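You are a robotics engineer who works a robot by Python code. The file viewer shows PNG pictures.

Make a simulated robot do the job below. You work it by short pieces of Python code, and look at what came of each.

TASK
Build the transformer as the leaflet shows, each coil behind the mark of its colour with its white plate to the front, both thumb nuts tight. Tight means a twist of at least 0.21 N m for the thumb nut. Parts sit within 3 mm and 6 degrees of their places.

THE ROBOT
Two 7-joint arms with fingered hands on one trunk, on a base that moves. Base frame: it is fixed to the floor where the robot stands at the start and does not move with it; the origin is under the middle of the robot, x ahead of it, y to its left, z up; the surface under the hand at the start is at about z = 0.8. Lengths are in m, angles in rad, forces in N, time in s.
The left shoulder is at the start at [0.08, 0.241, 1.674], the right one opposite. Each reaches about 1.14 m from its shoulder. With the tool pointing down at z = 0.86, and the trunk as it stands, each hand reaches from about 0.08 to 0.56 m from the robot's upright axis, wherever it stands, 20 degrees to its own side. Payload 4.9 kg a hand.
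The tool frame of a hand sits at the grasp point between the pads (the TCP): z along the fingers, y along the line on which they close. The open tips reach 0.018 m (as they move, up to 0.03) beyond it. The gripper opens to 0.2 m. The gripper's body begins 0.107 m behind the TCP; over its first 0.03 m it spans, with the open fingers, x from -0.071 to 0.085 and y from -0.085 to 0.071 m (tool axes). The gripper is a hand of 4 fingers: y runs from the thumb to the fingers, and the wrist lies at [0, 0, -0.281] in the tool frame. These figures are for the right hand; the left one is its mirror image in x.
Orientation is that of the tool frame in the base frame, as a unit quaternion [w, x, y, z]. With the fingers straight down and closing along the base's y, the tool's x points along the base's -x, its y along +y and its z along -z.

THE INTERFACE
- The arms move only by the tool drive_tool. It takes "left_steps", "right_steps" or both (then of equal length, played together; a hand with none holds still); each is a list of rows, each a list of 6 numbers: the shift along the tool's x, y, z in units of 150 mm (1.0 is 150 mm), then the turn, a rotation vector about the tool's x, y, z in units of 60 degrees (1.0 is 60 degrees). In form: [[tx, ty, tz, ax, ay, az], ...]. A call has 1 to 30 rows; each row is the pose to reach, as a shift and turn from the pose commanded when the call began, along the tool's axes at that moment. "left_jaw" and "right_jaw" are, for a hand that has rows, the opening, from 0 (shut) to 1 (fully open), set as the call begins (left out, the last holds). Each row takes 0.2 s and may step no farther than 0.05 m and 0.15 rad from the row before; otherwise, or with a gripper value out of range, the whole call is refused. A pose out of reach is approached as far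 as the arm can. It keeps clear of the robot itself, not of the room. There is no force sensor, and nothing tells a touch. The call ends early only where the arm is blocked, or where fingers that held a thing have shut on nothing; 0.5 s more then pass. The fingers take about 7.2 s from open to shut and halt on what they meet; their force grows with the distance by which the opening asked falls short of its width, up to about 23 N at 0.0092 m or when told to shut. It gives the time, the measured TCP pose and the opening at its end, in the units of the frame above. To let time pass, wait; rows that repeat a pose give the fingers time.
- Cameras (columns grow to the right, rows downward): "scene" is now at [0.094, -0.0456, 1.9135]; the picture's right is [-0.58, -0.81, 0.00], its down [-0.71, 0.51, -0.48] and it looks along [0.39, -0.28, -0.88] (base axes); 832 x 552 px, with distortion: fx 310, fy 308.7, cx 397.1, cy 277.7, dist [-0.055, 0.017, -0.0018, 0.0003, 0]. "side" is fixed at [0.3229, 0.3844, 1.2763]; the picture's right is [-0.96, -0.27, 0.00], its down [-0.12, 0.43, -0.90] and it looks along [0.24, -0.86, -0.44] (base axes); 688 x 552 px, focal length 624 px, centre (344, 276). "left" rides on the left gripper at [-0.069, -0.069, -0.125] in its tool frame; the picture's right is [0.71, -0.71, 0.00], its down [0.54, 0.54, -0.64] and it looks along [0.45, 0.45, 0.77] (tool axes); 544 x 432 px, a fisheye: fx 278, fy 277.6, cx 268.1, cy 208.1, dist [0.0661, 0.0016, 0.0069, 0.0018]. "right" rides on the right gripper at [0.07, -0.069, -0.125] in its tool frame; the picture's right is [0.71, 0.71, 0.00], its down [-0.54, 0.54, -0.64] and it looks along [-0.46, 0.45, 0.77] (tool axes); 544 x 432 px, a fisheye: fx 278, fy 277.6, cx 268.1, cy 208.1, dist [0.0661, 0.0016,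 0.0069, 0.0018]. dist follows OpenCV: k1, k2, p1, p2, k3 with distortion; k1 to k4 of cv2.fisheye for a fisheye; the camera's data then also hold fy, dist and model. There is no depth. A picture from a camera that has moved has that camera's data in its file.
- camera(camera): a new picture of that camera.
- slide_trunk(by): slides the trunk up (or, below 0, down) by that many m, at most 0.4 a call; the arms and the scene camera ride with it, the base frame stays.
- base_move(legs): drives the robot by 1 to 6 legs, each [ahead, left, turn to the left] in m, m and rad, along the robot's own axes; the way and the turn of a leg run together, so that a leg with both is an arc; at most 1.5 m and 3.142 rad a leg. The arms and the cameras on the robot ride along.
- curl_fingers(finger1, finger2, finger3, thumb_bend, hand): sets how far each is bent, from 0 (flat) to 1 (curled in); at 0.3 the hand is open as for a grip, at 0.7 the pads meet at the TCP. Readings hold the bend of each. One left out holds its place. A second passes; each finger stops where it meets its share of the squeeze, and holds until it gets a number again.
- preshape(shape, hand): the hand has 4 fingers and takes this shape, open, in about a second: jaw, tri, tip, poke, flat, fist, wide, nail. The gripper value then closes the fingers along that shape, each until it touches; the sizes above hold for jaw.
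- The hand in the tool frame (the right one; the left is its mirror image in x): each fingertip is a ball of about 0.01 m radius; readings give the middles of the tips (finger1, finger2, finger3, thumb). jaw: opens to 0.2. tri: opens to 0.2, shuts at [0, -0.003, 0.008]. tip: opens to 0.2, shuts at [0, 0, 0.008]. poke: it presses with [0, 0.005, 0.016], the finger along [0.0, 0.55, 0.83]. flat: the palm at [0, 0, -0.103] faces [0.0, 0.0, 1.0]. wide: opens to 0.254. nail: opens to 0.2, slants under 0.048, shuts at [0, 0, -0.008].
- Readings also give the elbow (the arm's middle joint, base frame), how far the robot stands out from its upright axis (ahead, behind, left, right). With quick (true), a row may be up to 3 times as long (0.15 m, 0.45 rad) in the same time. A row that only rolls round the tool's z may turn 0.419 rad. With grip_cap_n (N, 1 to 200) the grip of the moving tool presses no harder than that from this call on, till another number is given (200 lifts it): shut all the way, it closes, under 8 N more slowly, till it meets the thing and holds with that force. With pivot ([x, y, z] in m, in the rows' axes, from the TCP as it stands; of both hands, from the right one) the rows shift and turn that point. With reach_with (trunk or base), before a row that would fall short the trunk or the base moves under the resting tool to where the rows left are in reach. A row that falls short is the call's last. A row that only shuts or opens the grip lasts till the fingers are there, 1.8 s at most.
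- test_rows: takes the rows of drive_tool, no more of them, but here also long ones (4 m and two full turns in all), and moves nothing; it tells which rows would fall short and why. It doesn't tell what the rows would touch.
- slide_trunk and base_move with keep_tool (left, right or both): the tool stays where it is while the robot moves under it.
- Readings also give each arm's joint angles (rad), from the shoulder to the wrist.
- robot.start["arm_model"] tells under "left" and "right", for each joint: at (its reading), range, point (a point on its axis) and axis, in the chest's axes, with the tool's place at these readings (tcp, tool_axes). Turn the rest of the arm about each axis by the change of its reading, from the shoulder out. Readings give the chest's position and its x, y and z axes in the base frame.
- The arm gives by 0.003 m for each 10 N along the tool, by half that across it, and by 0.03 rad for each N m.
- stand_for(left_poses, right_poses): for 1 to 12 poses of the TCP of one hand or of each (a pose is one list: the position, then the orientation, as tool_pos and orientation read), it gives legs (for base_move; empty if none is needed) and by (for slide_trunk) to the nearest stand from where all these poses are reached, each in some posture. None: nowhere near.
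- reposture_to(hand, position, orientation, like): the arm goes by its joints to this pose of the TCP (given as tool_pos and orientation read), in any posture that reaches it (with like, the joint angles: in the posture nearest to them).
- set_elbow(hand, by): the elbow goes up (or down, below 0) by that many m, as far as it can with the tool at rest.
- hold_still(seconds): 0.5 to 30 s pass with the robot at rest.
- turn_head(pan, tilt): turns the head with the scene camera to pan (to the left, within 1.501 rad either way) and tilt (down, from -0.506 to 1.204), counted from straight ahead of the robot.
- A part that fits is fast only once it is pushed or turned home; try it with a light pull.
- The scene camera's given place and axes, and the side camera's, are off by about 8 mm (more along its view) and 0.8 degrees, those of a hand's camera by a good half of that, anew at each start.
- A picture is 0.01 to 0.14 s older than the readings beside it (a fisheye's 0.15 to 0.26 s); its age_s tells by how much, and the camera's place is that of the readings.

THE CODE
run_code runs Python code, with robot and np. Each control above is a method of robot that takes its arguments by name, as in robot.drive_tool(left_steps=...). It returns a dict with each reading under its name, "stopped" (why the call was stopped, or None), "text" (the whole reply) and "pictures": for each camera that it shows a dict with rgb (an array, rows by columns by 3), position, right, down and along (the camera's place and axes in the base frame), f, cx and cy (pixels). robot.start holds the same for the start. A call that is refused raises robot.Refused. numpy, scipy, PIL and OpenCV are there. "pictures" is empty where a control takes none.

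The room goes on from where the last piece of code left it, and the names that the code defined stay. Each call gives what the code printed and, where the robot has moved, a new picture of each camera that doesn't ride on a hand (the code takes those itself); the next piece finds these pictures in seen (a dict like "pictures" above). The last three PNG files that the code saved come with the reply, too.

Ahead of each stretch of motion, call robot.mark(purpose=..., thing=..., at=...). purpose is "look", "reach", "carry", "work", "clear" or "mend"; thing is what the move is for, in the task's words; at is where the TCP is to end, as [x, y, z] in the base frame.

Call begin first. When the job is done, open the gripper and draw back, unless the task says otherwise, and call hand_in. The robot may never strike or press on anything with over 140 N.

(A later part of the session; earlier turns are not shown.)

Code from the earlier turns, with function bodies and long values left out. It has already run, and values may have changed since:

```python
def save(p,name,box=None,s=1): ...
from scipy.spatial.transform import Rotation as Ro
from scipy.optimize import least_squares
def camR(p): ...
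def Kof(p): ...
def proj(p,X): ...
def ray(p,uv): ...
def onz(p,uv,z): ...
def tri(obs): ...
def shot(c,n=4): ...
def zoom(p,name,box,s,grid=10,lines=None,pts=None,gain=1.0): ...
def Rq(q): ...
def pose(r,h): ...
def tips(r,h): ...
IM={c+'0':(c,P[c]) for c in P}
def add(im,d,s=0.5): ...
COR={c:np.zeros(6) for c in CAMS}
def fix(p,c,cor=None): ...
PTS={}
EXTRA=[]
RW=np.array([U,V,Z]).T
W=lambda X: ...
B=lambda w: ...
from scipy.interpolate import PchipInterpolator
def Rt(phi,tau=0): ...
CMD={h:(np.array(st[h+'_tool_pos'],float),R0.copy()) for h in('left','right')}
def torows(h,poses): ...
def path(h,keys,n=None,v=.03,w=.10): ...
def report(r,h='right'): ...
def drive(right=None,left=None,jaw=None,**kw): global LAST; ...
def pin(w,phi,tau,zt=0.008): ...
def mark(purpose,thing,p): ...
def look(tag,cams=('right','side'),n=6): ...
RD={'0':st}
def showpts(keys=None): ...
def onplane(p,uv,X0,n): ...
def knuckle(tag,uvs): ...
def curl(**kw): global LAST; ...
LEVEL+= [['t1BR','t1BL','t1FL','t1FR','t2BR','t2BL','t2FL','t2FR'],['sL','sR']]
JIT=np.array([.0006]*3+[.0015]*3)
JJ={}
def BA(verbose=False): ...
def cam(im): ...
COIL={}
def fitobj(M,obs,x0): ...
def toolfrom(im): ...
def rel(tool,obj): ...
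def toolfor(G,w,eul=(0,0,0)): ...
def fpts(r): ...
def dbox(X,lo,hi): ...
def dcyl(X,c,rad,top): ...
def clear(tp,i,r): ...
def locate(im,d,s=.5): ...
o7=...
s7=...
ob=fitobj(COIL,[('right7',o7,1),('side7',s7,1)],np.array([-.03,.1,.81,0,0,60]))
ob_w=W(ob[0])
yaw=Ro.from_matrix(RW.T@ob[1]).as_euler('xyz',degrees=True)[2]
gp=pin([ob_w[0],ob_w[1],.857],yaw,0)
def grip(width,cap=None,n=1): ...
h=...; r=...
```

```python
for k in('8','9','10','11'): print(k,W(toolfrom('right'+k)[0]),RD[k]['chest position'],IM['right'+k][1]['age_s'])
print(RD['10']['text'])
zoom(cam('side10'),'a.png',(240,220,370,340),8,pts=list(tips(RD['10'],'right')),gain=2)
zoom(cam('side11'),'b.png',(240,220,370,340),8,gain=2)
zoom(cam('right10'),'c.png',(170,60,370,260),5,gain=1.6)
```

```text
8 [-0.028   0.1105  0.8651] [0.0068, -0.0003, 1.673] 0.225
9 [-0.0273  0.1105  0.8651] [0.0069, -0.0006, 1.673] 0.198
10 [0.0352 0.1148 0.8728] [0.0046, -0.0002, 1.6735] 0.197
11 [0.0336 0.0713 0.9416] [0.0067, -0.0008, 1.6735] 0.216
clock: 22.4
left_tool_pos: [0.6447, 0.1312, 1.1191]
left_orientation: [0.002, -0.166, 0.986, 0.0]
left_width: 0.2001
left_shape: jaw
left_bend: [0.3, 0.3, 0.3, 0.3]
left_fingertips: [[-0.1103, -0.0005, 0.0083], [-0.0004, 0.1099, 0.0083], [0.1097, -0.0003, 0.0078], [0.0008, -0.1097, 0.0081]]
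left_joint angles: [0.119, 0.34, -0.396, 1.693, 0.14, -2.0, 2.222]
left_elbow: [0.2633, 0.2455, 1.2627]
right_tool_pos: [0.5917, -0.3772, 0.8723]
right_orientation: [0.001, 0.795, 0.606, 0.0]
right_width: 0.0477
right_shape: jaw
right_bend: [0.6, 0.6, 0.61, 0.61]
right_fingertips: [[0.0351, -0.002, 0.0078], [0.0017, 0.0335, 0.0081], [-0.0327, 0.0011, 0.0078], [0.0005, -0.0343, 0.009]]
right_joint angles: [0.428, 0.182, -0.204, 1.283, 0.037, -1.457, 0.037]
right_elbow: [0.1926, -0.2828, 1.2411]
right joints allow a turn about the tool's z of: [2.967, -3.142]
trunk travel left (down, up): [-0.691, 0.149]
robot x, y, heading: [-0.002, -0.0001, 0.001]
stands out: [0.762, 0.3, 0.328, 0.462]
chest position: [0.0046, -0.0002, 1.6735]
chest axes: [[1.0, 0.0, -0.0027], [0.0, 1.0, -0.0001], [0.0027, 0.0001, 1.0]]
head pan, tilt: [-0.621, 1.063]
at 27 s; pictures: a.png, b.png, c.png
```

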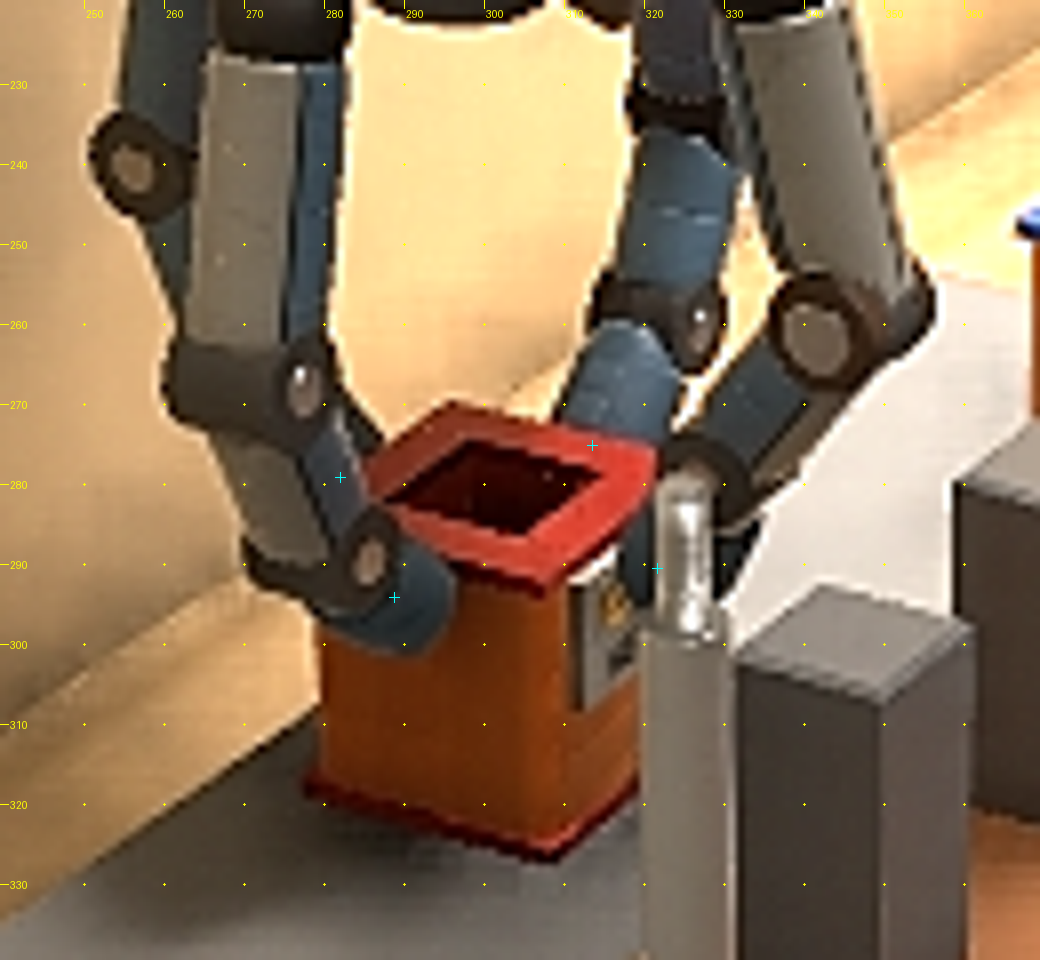

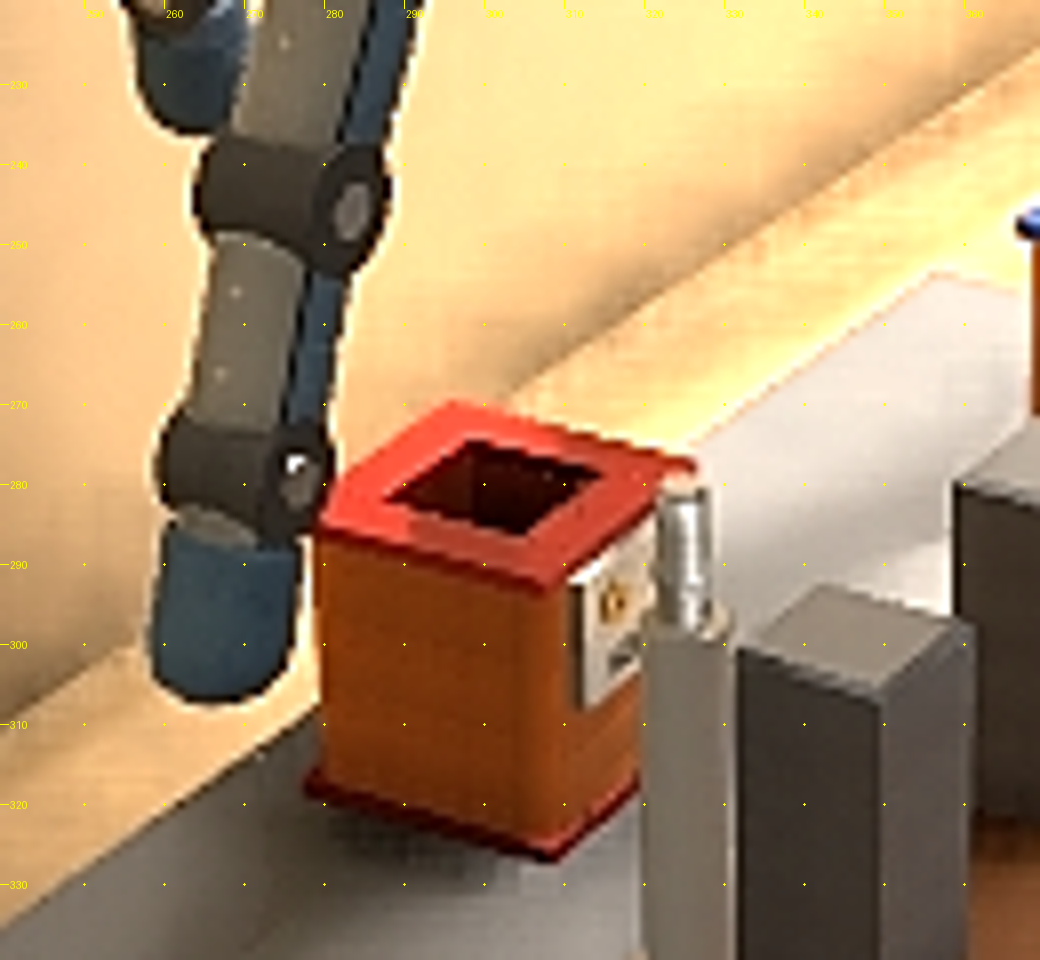

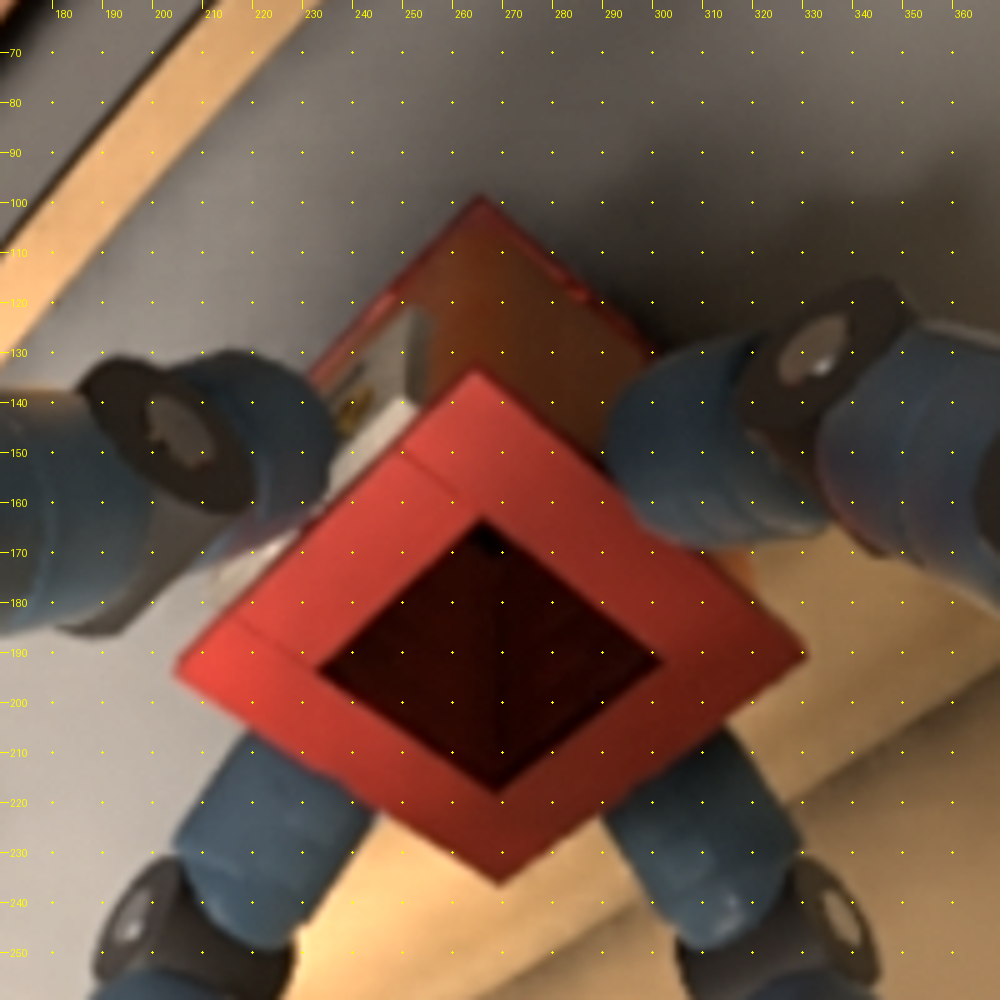

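```python
print(W(toolfrom('right6')[0]),W(toolfrom('right7')[0]))
h=cam('right11')
zoom(h,'a.png',(55,0,295,140),5.5,gain=1.5)
zoom(h,'b.png',(110,80,380,235),5,gain=1.5)
zoom(cam('right10'),'c.png',(0,0,180,180),6,gain=1.8)
```

```text
[-0.0263  0.0952  1.008 ] [-0.0274  0.0955  1.008 ]
at 27 s; pictures: a.png, b.png, c.png
```

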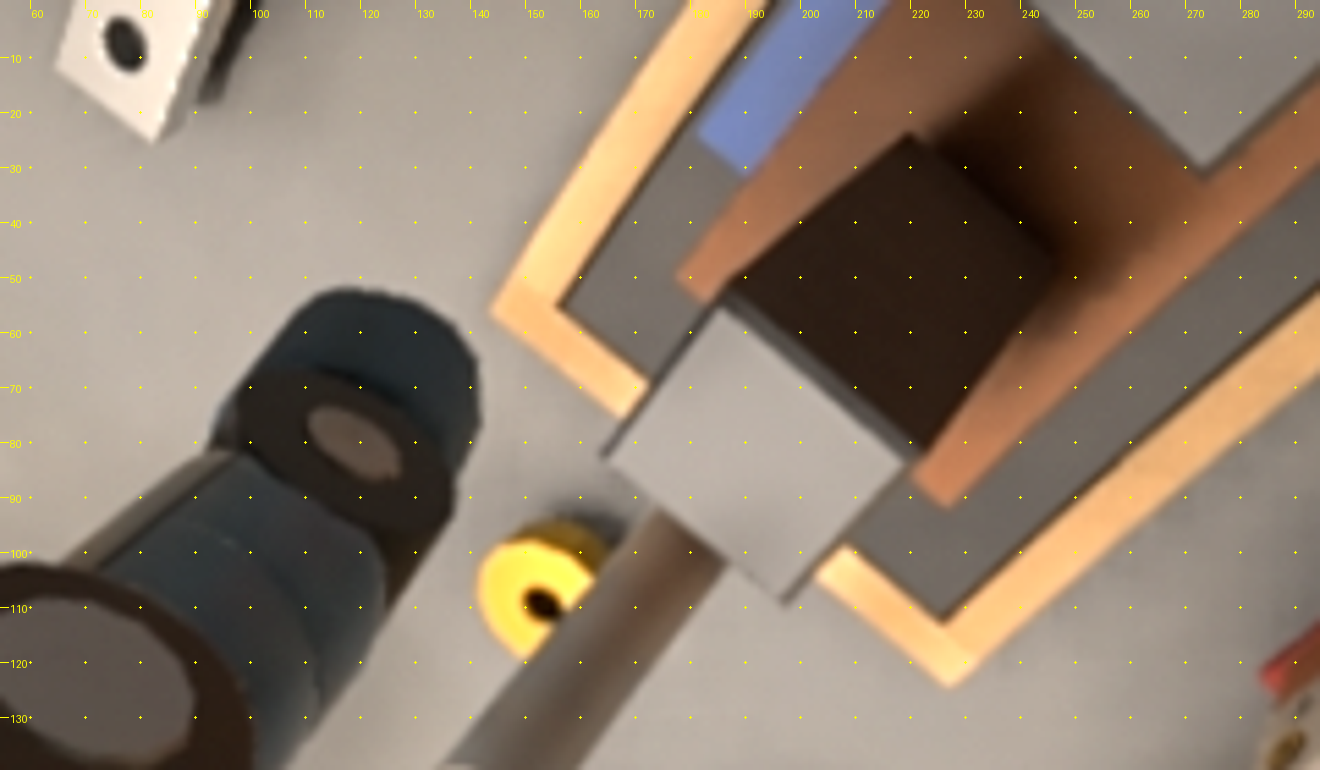

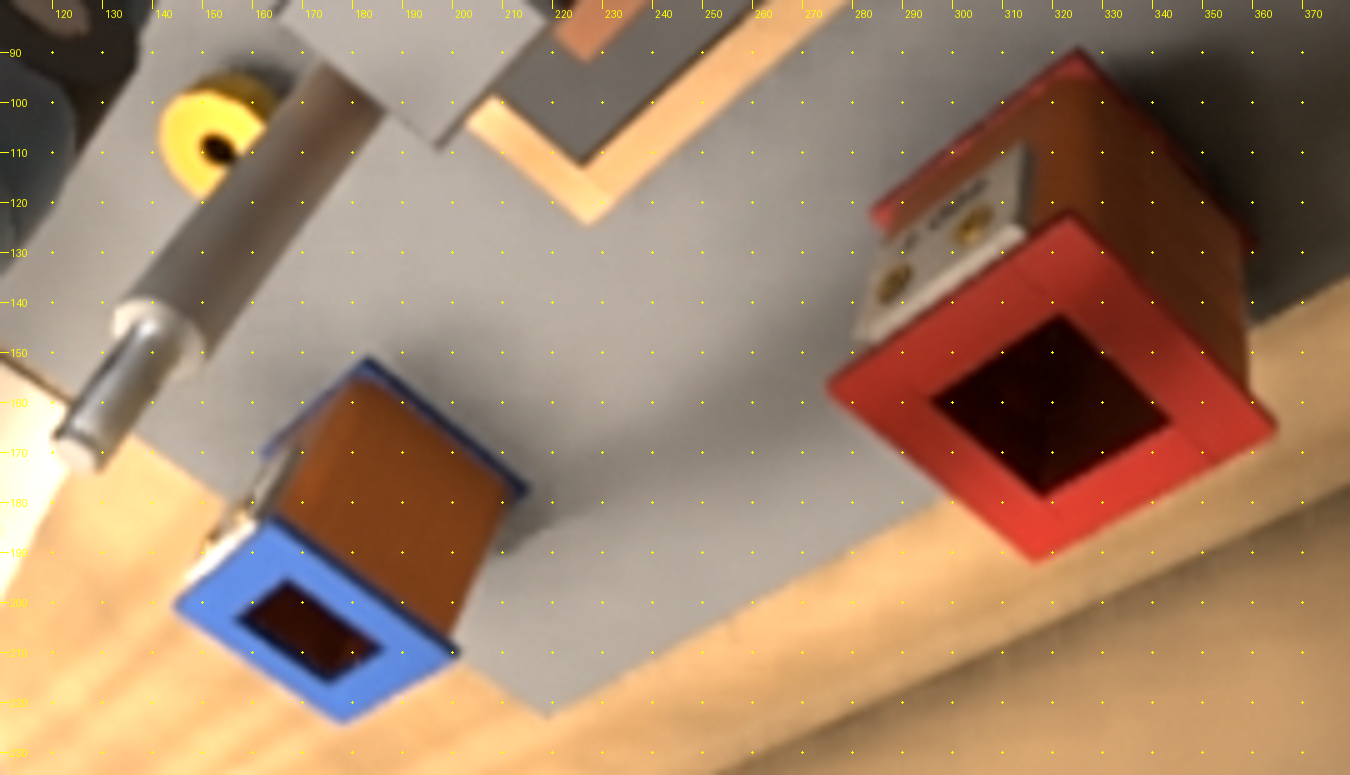

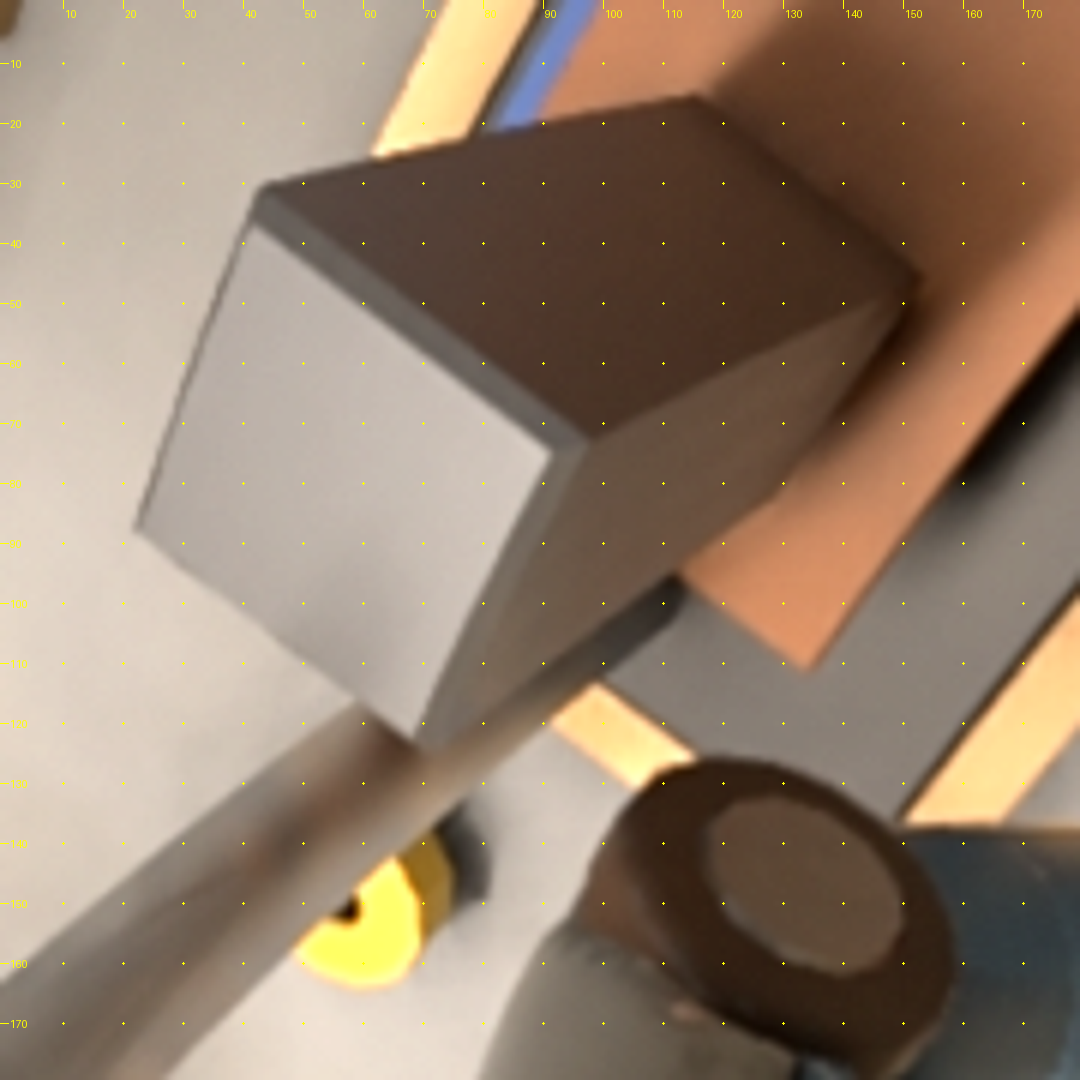

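```python
add('right11',dict(hR=(77.3,7.5),oFR=(143.3,56),iFR=(155.3,55.5),iBR=(225.8,113),oBR=(227,125),t2FL=(185.5,55.3),t2BL=(218.7,83.6),t2BR=(196.3,108.5),t2FR=(164.6,83),t1BR=(273,29.7),nutB=(153,109.5),pR=(125,171),sR=(141,146.7),
  bFL=(163.5,184),bFR=(144,200.7),bBR=(178,225),bBL=(200.6,211.3),mBR=(219,223.3),k2FL=(220,23.3),k2BL=(247.5,47.5),shBR=(226.7,92),qFL=(323.3,123),qFR=(274.6,157.3),qBR=(316.5,192.5),qBL=(365.2,166)))
add('right10',dict(t2FL=(42.3,36.7),t2BL=(91.5,75),t2BR=(68,122.3),t2FR=(22.3,88),k2FL=(115.7,15),k2BL=(153,45),shBR=(134,111.7),nutB=(56.3,150.3),mBR=(161,286),qFL=(264.5,133.7),qFR=(204,194.3),qBR=(269.3,237.3),qBL=(331.7,191)),.6)
LEVEL+=[['k2FL','k2BL','shBR']]; LEVEL[4]+=['qFL','qFR','qBR','qBL']
def struct(X):
    c=(X['pL']+X['pR'])/2; u=X['pR']-X['pL']; u[2]=0; u/=np.linalg.norm(u); v=np.array([-u[1],u[0],0])
    A=[];b=[]
    for i,s_ in(('1',-1),('2',1)):
        for n,(sx,sy) in dict(FL=(-1,-1),FR=(1,-1),BR=(1,1),BL=(-1,1)).items():
            k='t'+i+n
            if k in X: A+=[[s_,sx],[0,sy]]; b+=[(X[k]-c)@u,(X[k]-c)@v]
    A=np.array(A,float);b=np.array(b); p=np.linalg.solve(A.T@A,A.T@b); struct.p=p
    return np.r_[A@p-b,(X['pL']-X['sL'])[:2],(X['pR']-X['sR'])[:2]]/.0001
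EXTRA[:]=[struct]
BA(); showpts(); print(struct.p)
o11=dict(tFL=(323.3,123),tFR=(274.6,157.3),tBR=(316.5,192.5),tBL=(365.2,166),hFL=(321.5,142.3),hFR=(295.3,159.8),hBR=(318,179.3),hBL=(344,163.8),bFL=(325.3,88.7))
o10=dict(tFL=(264.5,133.7),tFR=(204,194.3),tBR=(269.3,237.3),tBL=(331.7,191),hFL=(266,162.7),hFR=(232.7,193.5),hBR=(268.7,218.3),hBL=(302.7,192),bFL=(265.5,98))
ob=fitobj(COIL,[('right11',o11,1),('right10',o10,1)],np.array([.03,.1,.81,0,0,0]))
ob_w=W(ob[0]); yaw=Ro.from_matrix(RW.T@ob[1]).as_euler('xyz',degrees=True)[2]
print(knuckle('11',[(475,120),(459,54.5)]))
```

```text
left0 rms 0.35 {} [ 0.1473 -0.0736  0.0625 -0.3507  0.4751  0.2521]
right0 rms 0.69 {'pR': [1.0, 2.1]} [ 0.4832  0.1272 -0.1601 -0.1128  1.1784  0.1616]
right1 rms 0.42 {} [-0.2028  0.0438 -0.2191 -0.7694 -0.6804  0.7009]
right10 rms 0.43 {} [ 0.4486 -0.4068 -0.1732  0.3302 -0.0089  0.2025]
right11 rms 0.35 {} [-0.1121  0.073   0.0984 -0.1561 -0.626  -0.3518]
right2 rms 0.56 {} [ 0.4969  0.5975 -0.4291  0.4467  0.2269  1.1835]
right3 rms 0.41 {} [-0.1249 -0.1351  0.4259  0.5467 -0.5002  0.4345]
right6 rms 0.35 {} [-0.1511  0.2754  0.5127 -2.4777  0.9362 -2.4967]
right7 rms 0.34 {} [-0.8793 -0.6146 -0.0528  1.0853 -0.2081 -0.3971]
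scene0 rms 0.28 {} [-0.0209  0.0196 -0.0501 -0.0949  0.0845  0.2032]
side0 rms 0.56 {'t2': [-1.1, -0.2], 't1_3': [0.1, 1.4]} [0.]
[ 0.0008 -0.0005 -0.0021 -0.011   0.0031 -0.0011] [ 0.0019  0.0015  0.008  -0.0001  0.007   0.0016]
bBL [0.1863 0.093  0.8697]; bBR [0.2397 0.0901 0.8697]; bFL [0.1831 0.0398 0.8697]; bFR [0.2361 0.037  0.8697]; c1BL [-0.0485  0.0136  0.9029]; c1BR [-0.0226  0.0127  0.9029]; c1FL [-0.0488 -0.0137  0.9029]; c1FR [-0.0205 -0.014   0.9029]; c2BL [0.0208 0.0131 0.9029]; c2BR [0.0469 0.0132 0.9029]; c2FL [ 0.0209 -0.014   0.9029]; c2FR [ 0.0476 -0.0139  0.9029]; hL [-0.0633 -0.1307  0.829 ]; hR [ 0.1004 -0.1307  0.829 ]; iBL [-0.0988  0.043   0.8174]; iFL [-0.0986 -0.0445  0.8174]; iFR [ 0.0974 -0.0452  0.8174]; mBL [-0.2698  0.1597  0.8115]; mBR [0.2683 0.1576 0.8115]; mFL [-0.2709 -0.1999  0.8115]; nutA [-0.2338 -0.1259  0.8278]; nutB [ 0.1451 -0.0151  0.8278]; oBL [-0.1088  0.0529  0.8174]; oBR [0.1075 0.0531 0.8174]; oFL [-0.1082 -0.0545  0.8174]; oFR [ 0.1066 -0.0545  0.8174]; pL [-0.0829 -0.0008  0.9493]; pR [ 0.0815 -0.001   0.9493]; rBL [-0.037   0.1531  0.8697]; rBR [0.013  0.1319 0.8697]; rFL [-0.0573  0.1032  0.8697]; rFR [-0.0077  0.0822  0.8697]; y1 [-0.2095  0.0504  0.8359]; y2 [-0.1869  0.0355  0.8359]; y3 [-0.1337  0.1171  0.8359]; y4 [-0.1562  0.1328  0.8359]; iBR [0.0971 0.0429 0.8174]; sL [-0.0829 -0.0009  0.9274]; sR [ 0.0814 -0.0011  0.9274]; t1BL [-0.0481  0.0116  0.9041]; t1BR [-0.0231  0.0115  0.9041]; t1FL [-0.0481 -0.0134  0.9041]; k2BL [0.0199 0.0125 0.843 ]; k2FL [ 0.0201 -0.0145  0.843 ]; qBL [0.0055 0.1404 0.8697]; qBR [0.0595 0.1427 0.8697]; qFL [0.008  0.0867 0.8697]; qFR [0.0613 0.0887 0.8697]; shBR [0.0615 0.0258 0.843 ]; t2BL [0.0217 0.0115 0.9041]; t2BR [0.0467 0.0115 0.9041]; t2FL [ 0.0217 -0.0134  0.9041]; t2FR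 [ 0.0467 -0.0135  0.9041]; 
[0.0349 0.0125]
obj W [0.0337 0.115  0.812 ] deg [0.1431 0.0695 2.4247] res [-0.  -0.3 -0.3  0.4 -0.   0.1  0.2  0.2  0.1 -0.5 -0.1 -0.4 -0.1 -0.2  0.3  0.2  0.  -0.4  0.2 -0.1 -0.   0.3  0.2 -0.1 -0.1  0.2  0.   0.3  0.2
  0.2 -0.1 -0.1 -0.6 -0.2  0.2  0.1]
[[ 0.0952 -0.0135 -0.0633]
 [ 0.1131 -0.0135 -0.03  ]]
at 27 s; pictures: none, as the robot has not moved
```

```python
def tpath(keys,rows):
    K=[CMD['right']]+list(keys); s=np.r_[0,rows].astype(float)
    se=np.r_[-1,s,s[-1]+1]; a=np.arange(1,rows[-1]+1)
    Pw=np.array([W(k[0]) for k in K]); pw=PchipInterpolator(se,np.r_[Pw[:1],Pw,Pw[-1:]])(a)
    rv=np.array([Ro.from_matrix(K[0][1].T@k[1]).as_rotvec() for k in K]); rv=PchipInterpolator(se,np.r_[rv[:1],rv,rv[-1:]])(a)
    return [(B(p),K[0][1]@Ro.from_rotvec(v).as_matrix()) for p,v in zip(pw,rv)]
C0=np.array([-.0007,-.0009]); H_=.058
for k in COIL:
    if k[0]!='b': COIL[k][2]=H_
gp=pin([.0336,.1142,.8567],2.4,18)
mark('reach','red coil',gp)
r=drive(tpath([pin([.0336,.107,.925],2,17.5),pin([.0336,.1142,.892],2.4,18),gp],[19,24,29]),jaw=.36)
h,s=look('12')
zoom(h,'a.png',(170,60,370,260),5,pts=list(tips(r,'right')),gain=1.6)
if not r['stopped'] and np.linalg.norm(pose(r,'right')[0]-gp[0])<.003:
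    r=grip(0,14,12)
    h,s=look('13')
    zoom(h,'b.png',(170,60,370,260),5,pts=list(tips(r,'right')),gain=1.6)
    zoom(s,'c.png',(240,220,370,340),8,pts=list(tips(r,'right')),gain=2)
```

```text
stopped None t 35.3 | W [0.0307 0.1149 0.8647] err mm [-0.387   0.8182  0.3915] rot err deg [ 0.2808  0.1806 -0.1438]
  width 0.0711 bend [0.0, 0.56, 0.0, 0.56] tips [[0.1435, -0.0002, -0.0126], [0.0001, 0.0458, 0.0083], [-0.1452, -0.0007, -0.012], [0.0001, -0.0464, 0.008]] q [0.316, 0.206, -0.284, 1.206, -0.25, -1.463, 0.23] elbow [ 0.0336 -0.283   1.2426]
stopped None t 38.7 | W [0.0309 0.115  0.8642] err mm [-0.1944  0.8721 -0.1085] rot err deg [ 0.108   0.166  -0.0802]
  width 0.052 bend [0.17, 0.6, 0.26, 0.59] tips [[0.1264, -0.0001, 0.0017], [0.0003, 0.0342, 0.0079], [-0.1154, 0.0003, 0.0062], [0.0006, -0.0359, 0.0081]] q [0.316, 0.206, -0.284, 1.204, -0.25, -1.461, 0.23] elbow [ 0.0337 -0.2818  1.2457]
at 39 s; pictures: scene, side, a.png, b.png, c.png
```

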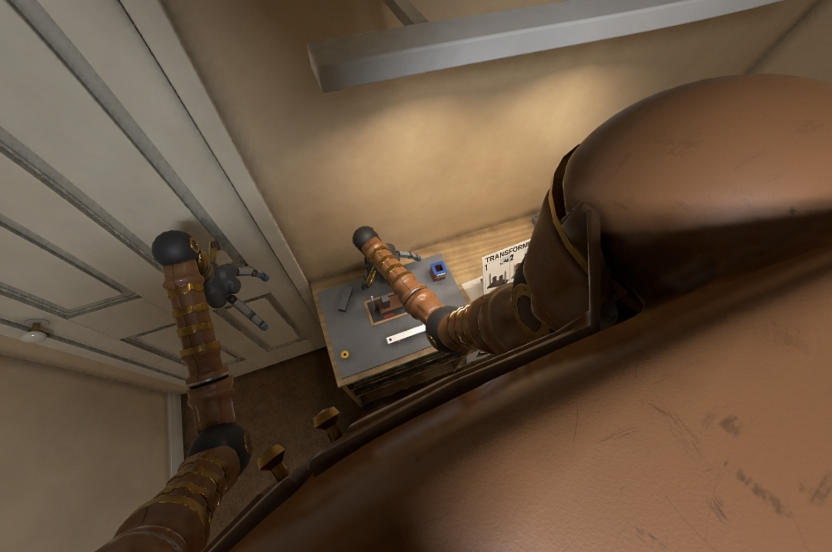

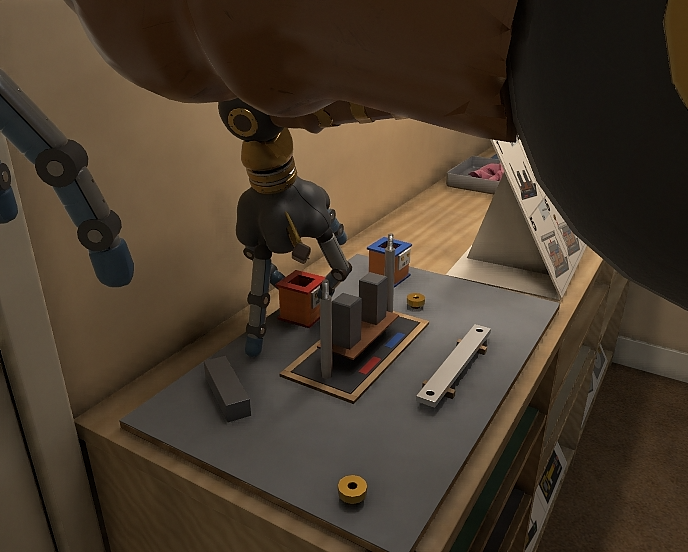

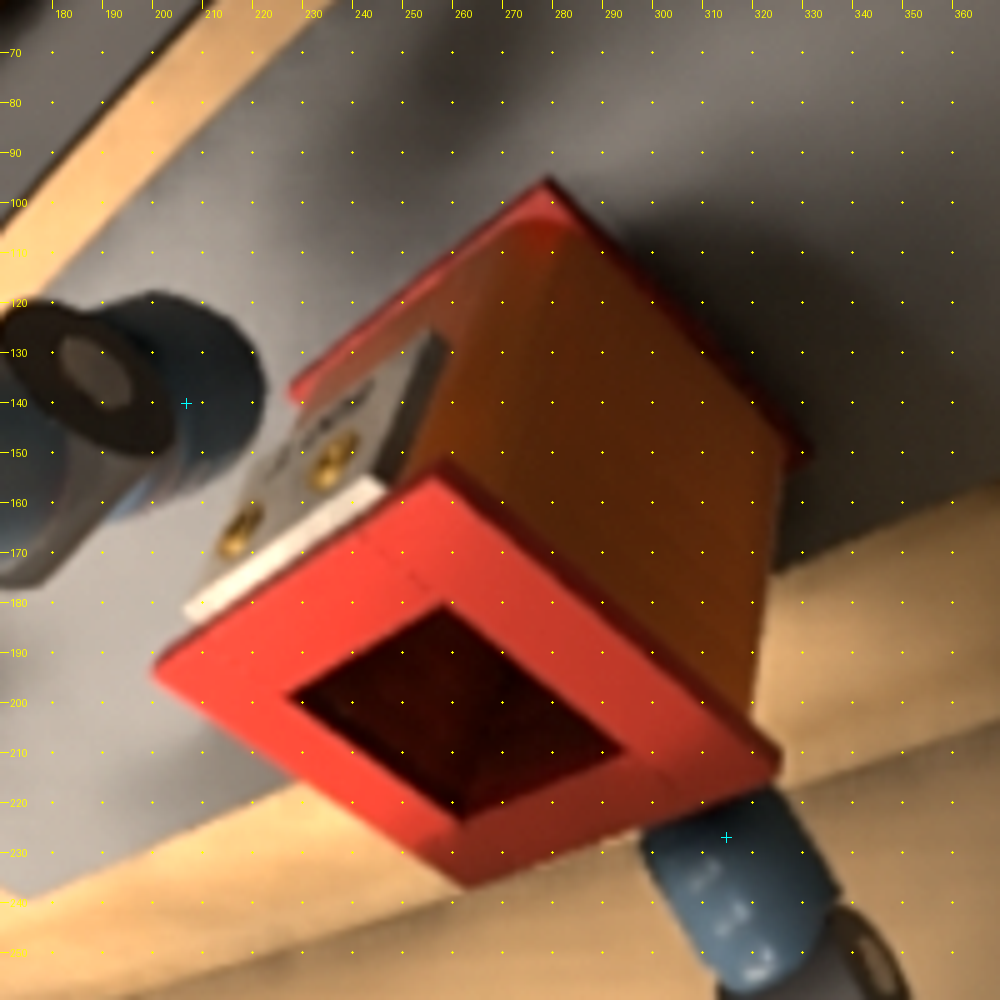

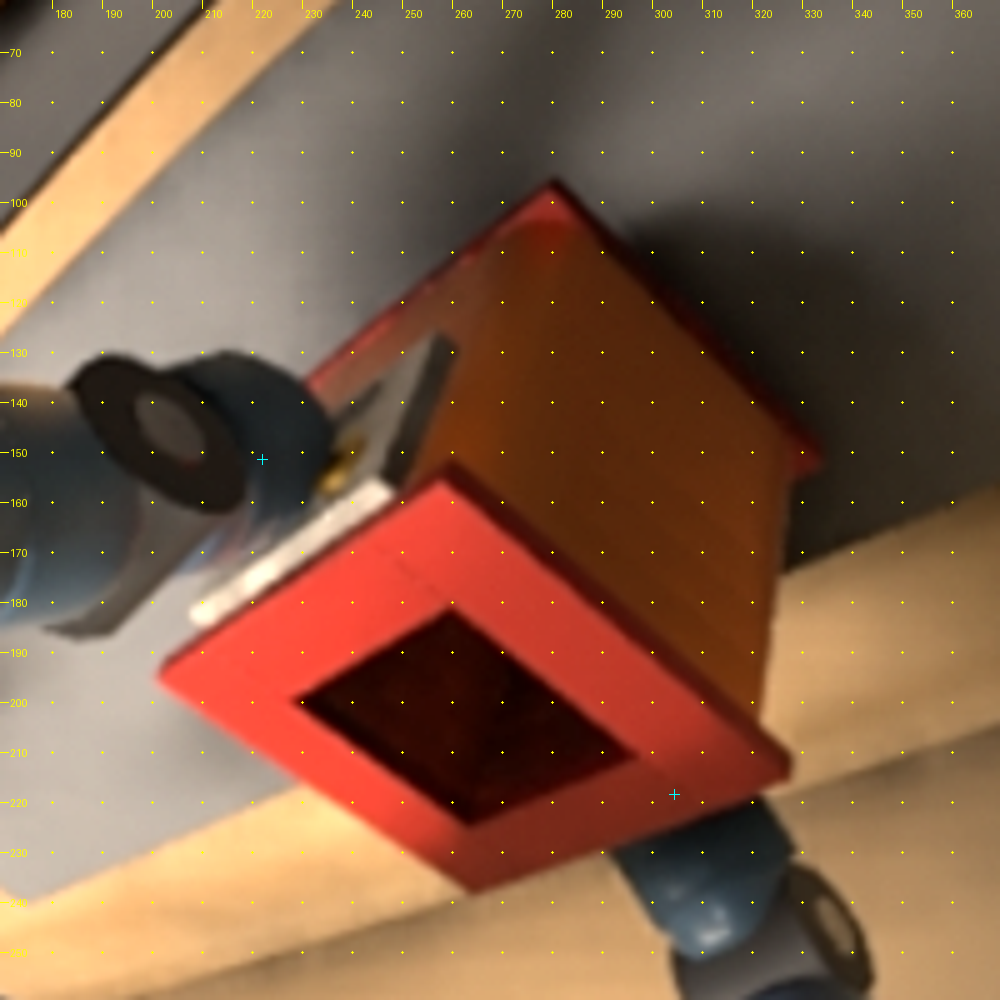

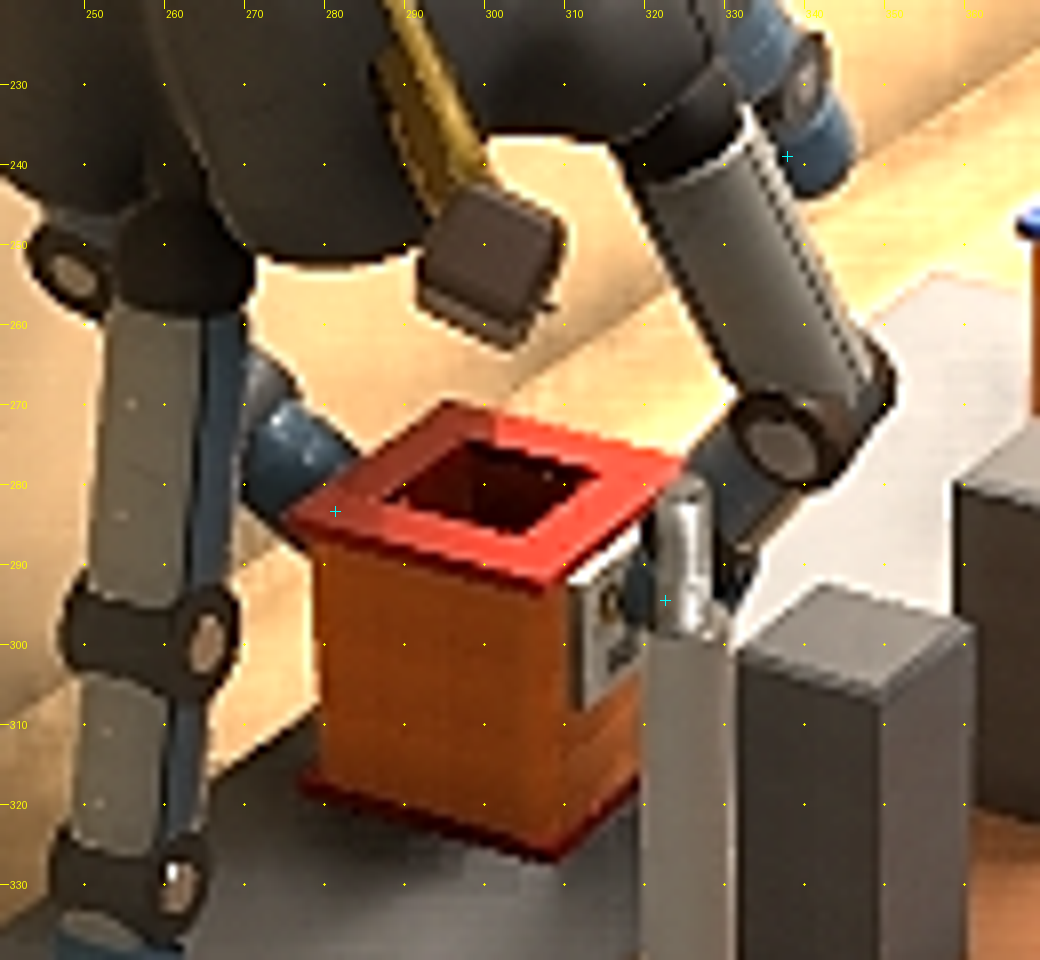

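```python
mark('carry','red coil',pin([C0[0]-.0349,C0[1],.8882],0,28))
r=drive(path('right',[pin([.0336,.1142,.885],2.4,18)],n=5))
h,s=look('14')
zoom(h,'b.png',(170,60,370,260),5,pts=list(tips(r,'right')),gain=1.6)
zoom(s,'c.png',(220,190,370,350),7,pts=list(tips(r,'right')),gain=2)
```

```text
stopped None t 40.0 | W [0.0305 0.1138 0.8922] err mm [-0.5993 -0.2795 -0.4085] rot err deg [ 0.1745  0.2576 -0.0691]
  width 0.052 bend [0.17, 0.6, 0.26, 0.59] tips [[0.1264, -0.0001, 0.0017], [0.0003, 0.0342, 0.0079], [-0.1154, 0.0003, 0.0062], [0.0006, -0.0359, 0.0081]] q [0.319, 0.188, -0.279, 1.3, -0.255, -1.532, 0.204] elbow [ 0.0325 -0.2918  1.2411]
at 40 s; pictures: scene, side, b.png, c.png
```

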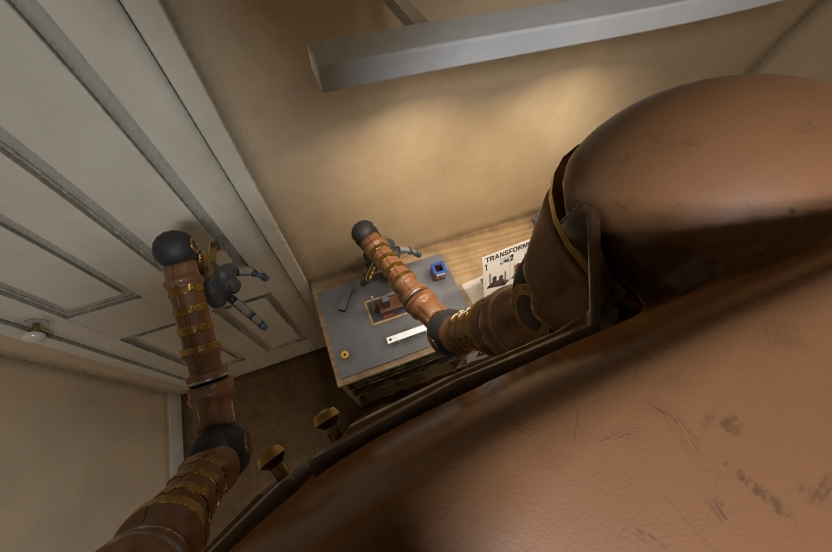

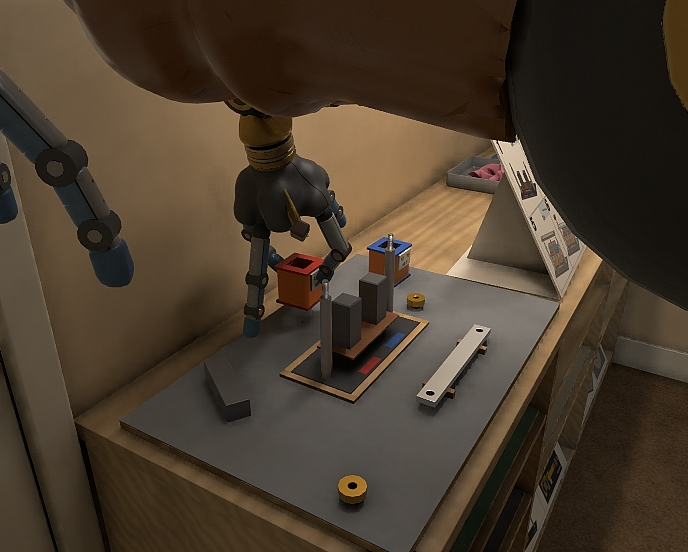

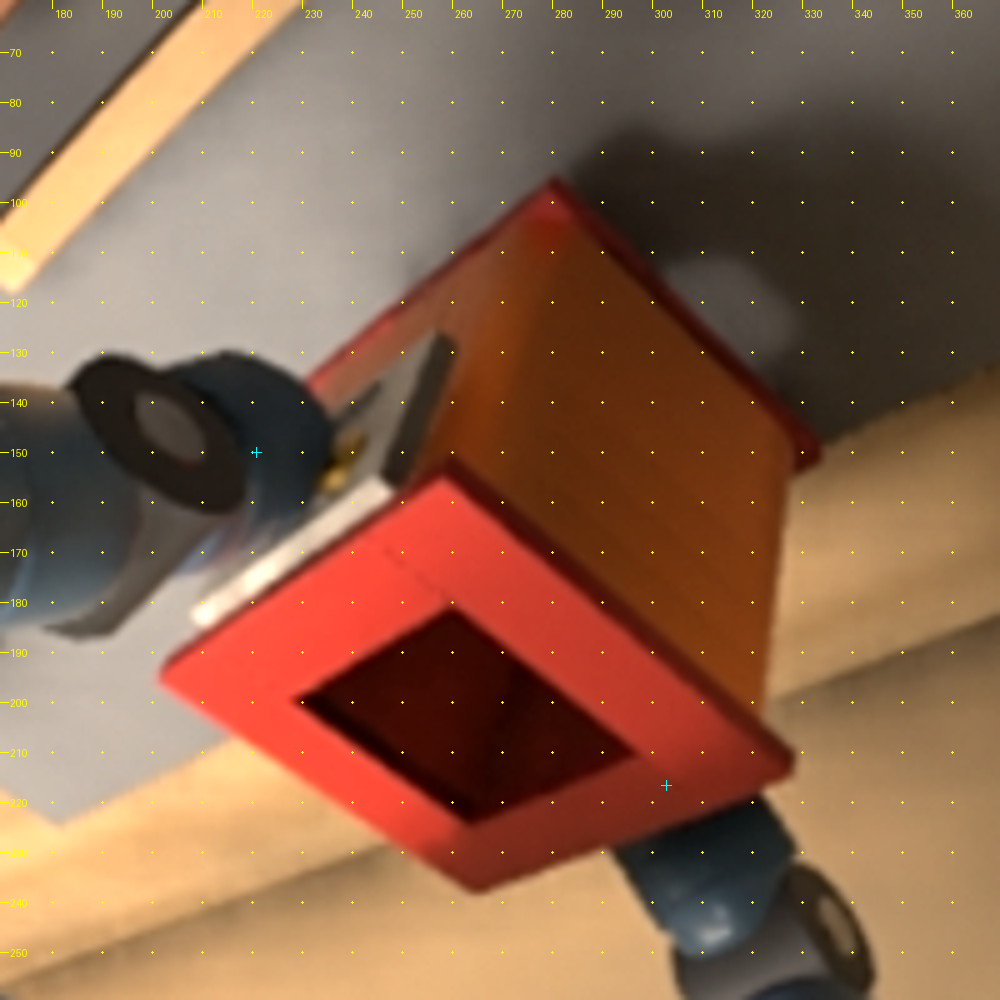

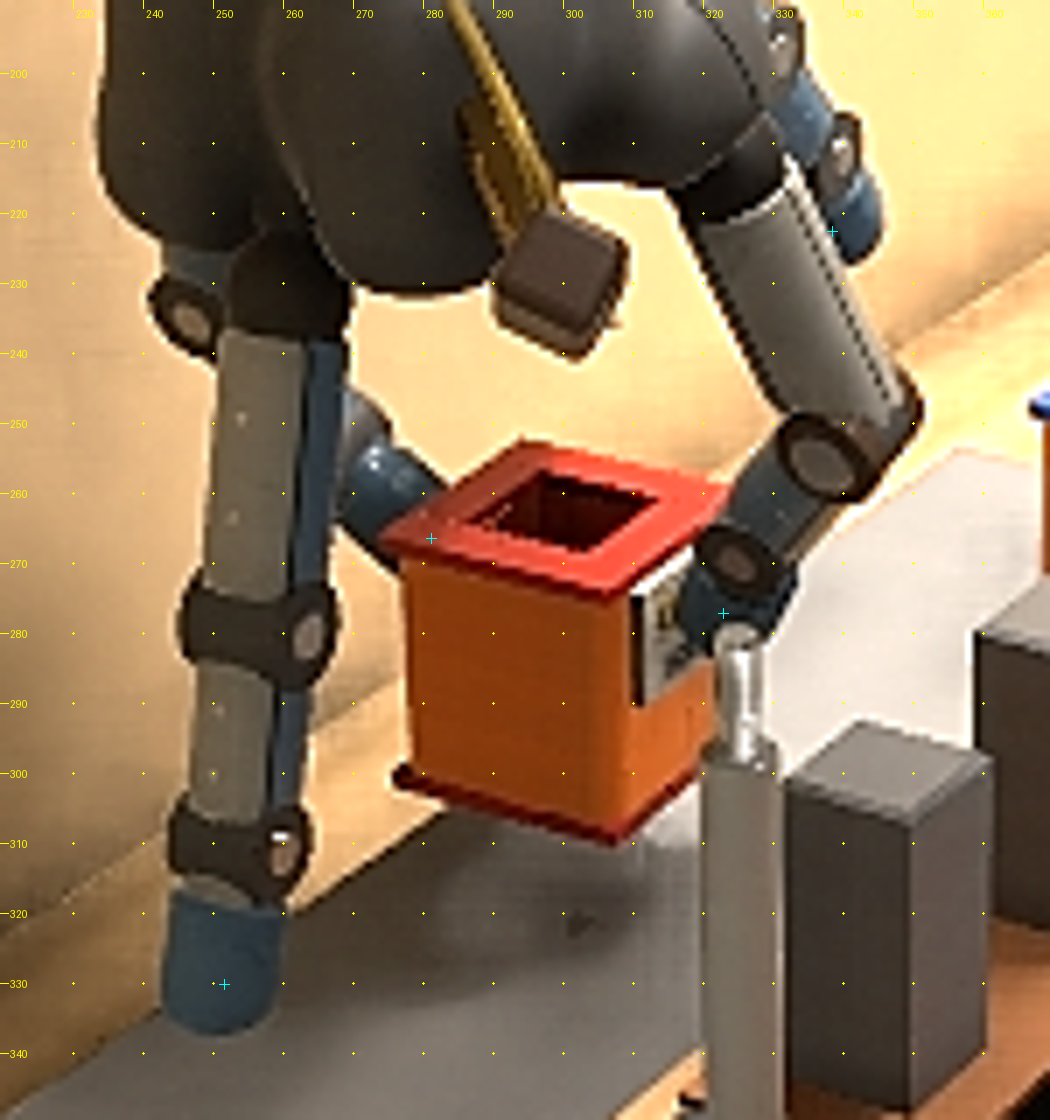

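```python
o14=dict(tFL=(258.2,154.7),tFR=(201,196),tBR=(265,238.7),tBL=(328.5,214.7),hFL=(260,180.6),hFR=(228,199.7),hBR=(263.8,225),hBL=(297.3,210.5),bFL=(280.8,94.4),bBL=(334.5,149.3))
ob=fitobj(COIL,[('right14',o14,1)],np.array([.03,.1,.84,0,0,0]))
G=rel(toolfrom('right14'),ob); print(G)
L1=np.r_[C0+[-.0349,0]]
r=drive(path('right',[toolfor(G,[-.012,.102,.905],(0,0,1)),toolfor(G,[L1[0],.05,.928]),toolfor(G,[L1[0],L1[1]+.004,.925]),toolfor(G,[L1[0],L1[1],.909])],n=13))
h,s=look('15')
zoom(h,'a.png',(0,0,544,432),2.5,grid=50,pts=list(PTS.values()),gain=1.3)
zoom(h,'b.png',(150,20,390,260),5,gain=1.6)
zoom(s,'c.png',(290,200,410,335),8,pts=list(tips(r,'right')),gain=2)
```

```text
obj W [0.0328 0.1151 0.8401] deg [ 0.5743 -0.4204  3.1228] res [-0.1  0.2 -0.  -0.4 -0.1  0.6 -0.1  0.3  0.1 -0.1  0.3  0.1 -0.1 -0.1  0.1 -0.2 -0.2  0.1  0.  -0.4]
(array([0.0138, 0.0004, 0.0509]), array([[-0.9545,  0.0121, -0.2979],
       [ 0.0147,  0.9999, -0.0064],
       [ 0.2978, -0.0105, -0.9546]]))
stopped None t 43.0 | W [-0.0368 -0.0025  0.9612] err mm [ 0.7372 -1.5908 -0.4956] rot err deg [ 0.198  -0.3648  0.0584]
  width 0.0515 bend [0.17, 0.6, 0.26, 0.59] tips [[0.1264, -0.0001, 0.0017], [0.0003, 0.0342, 0.0079], [-0.1154, 0.0003, 0.0062], [0.0006, -0.0359, 0.0081]] q [0.222, -0.031, -0.311, 1.716, -0.302, -1.792, 0.326] elbow [ 0.0281 -0.3923  1.2251]
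at 43 s; pictures: scene, side, a.png, b.png, c.png
```

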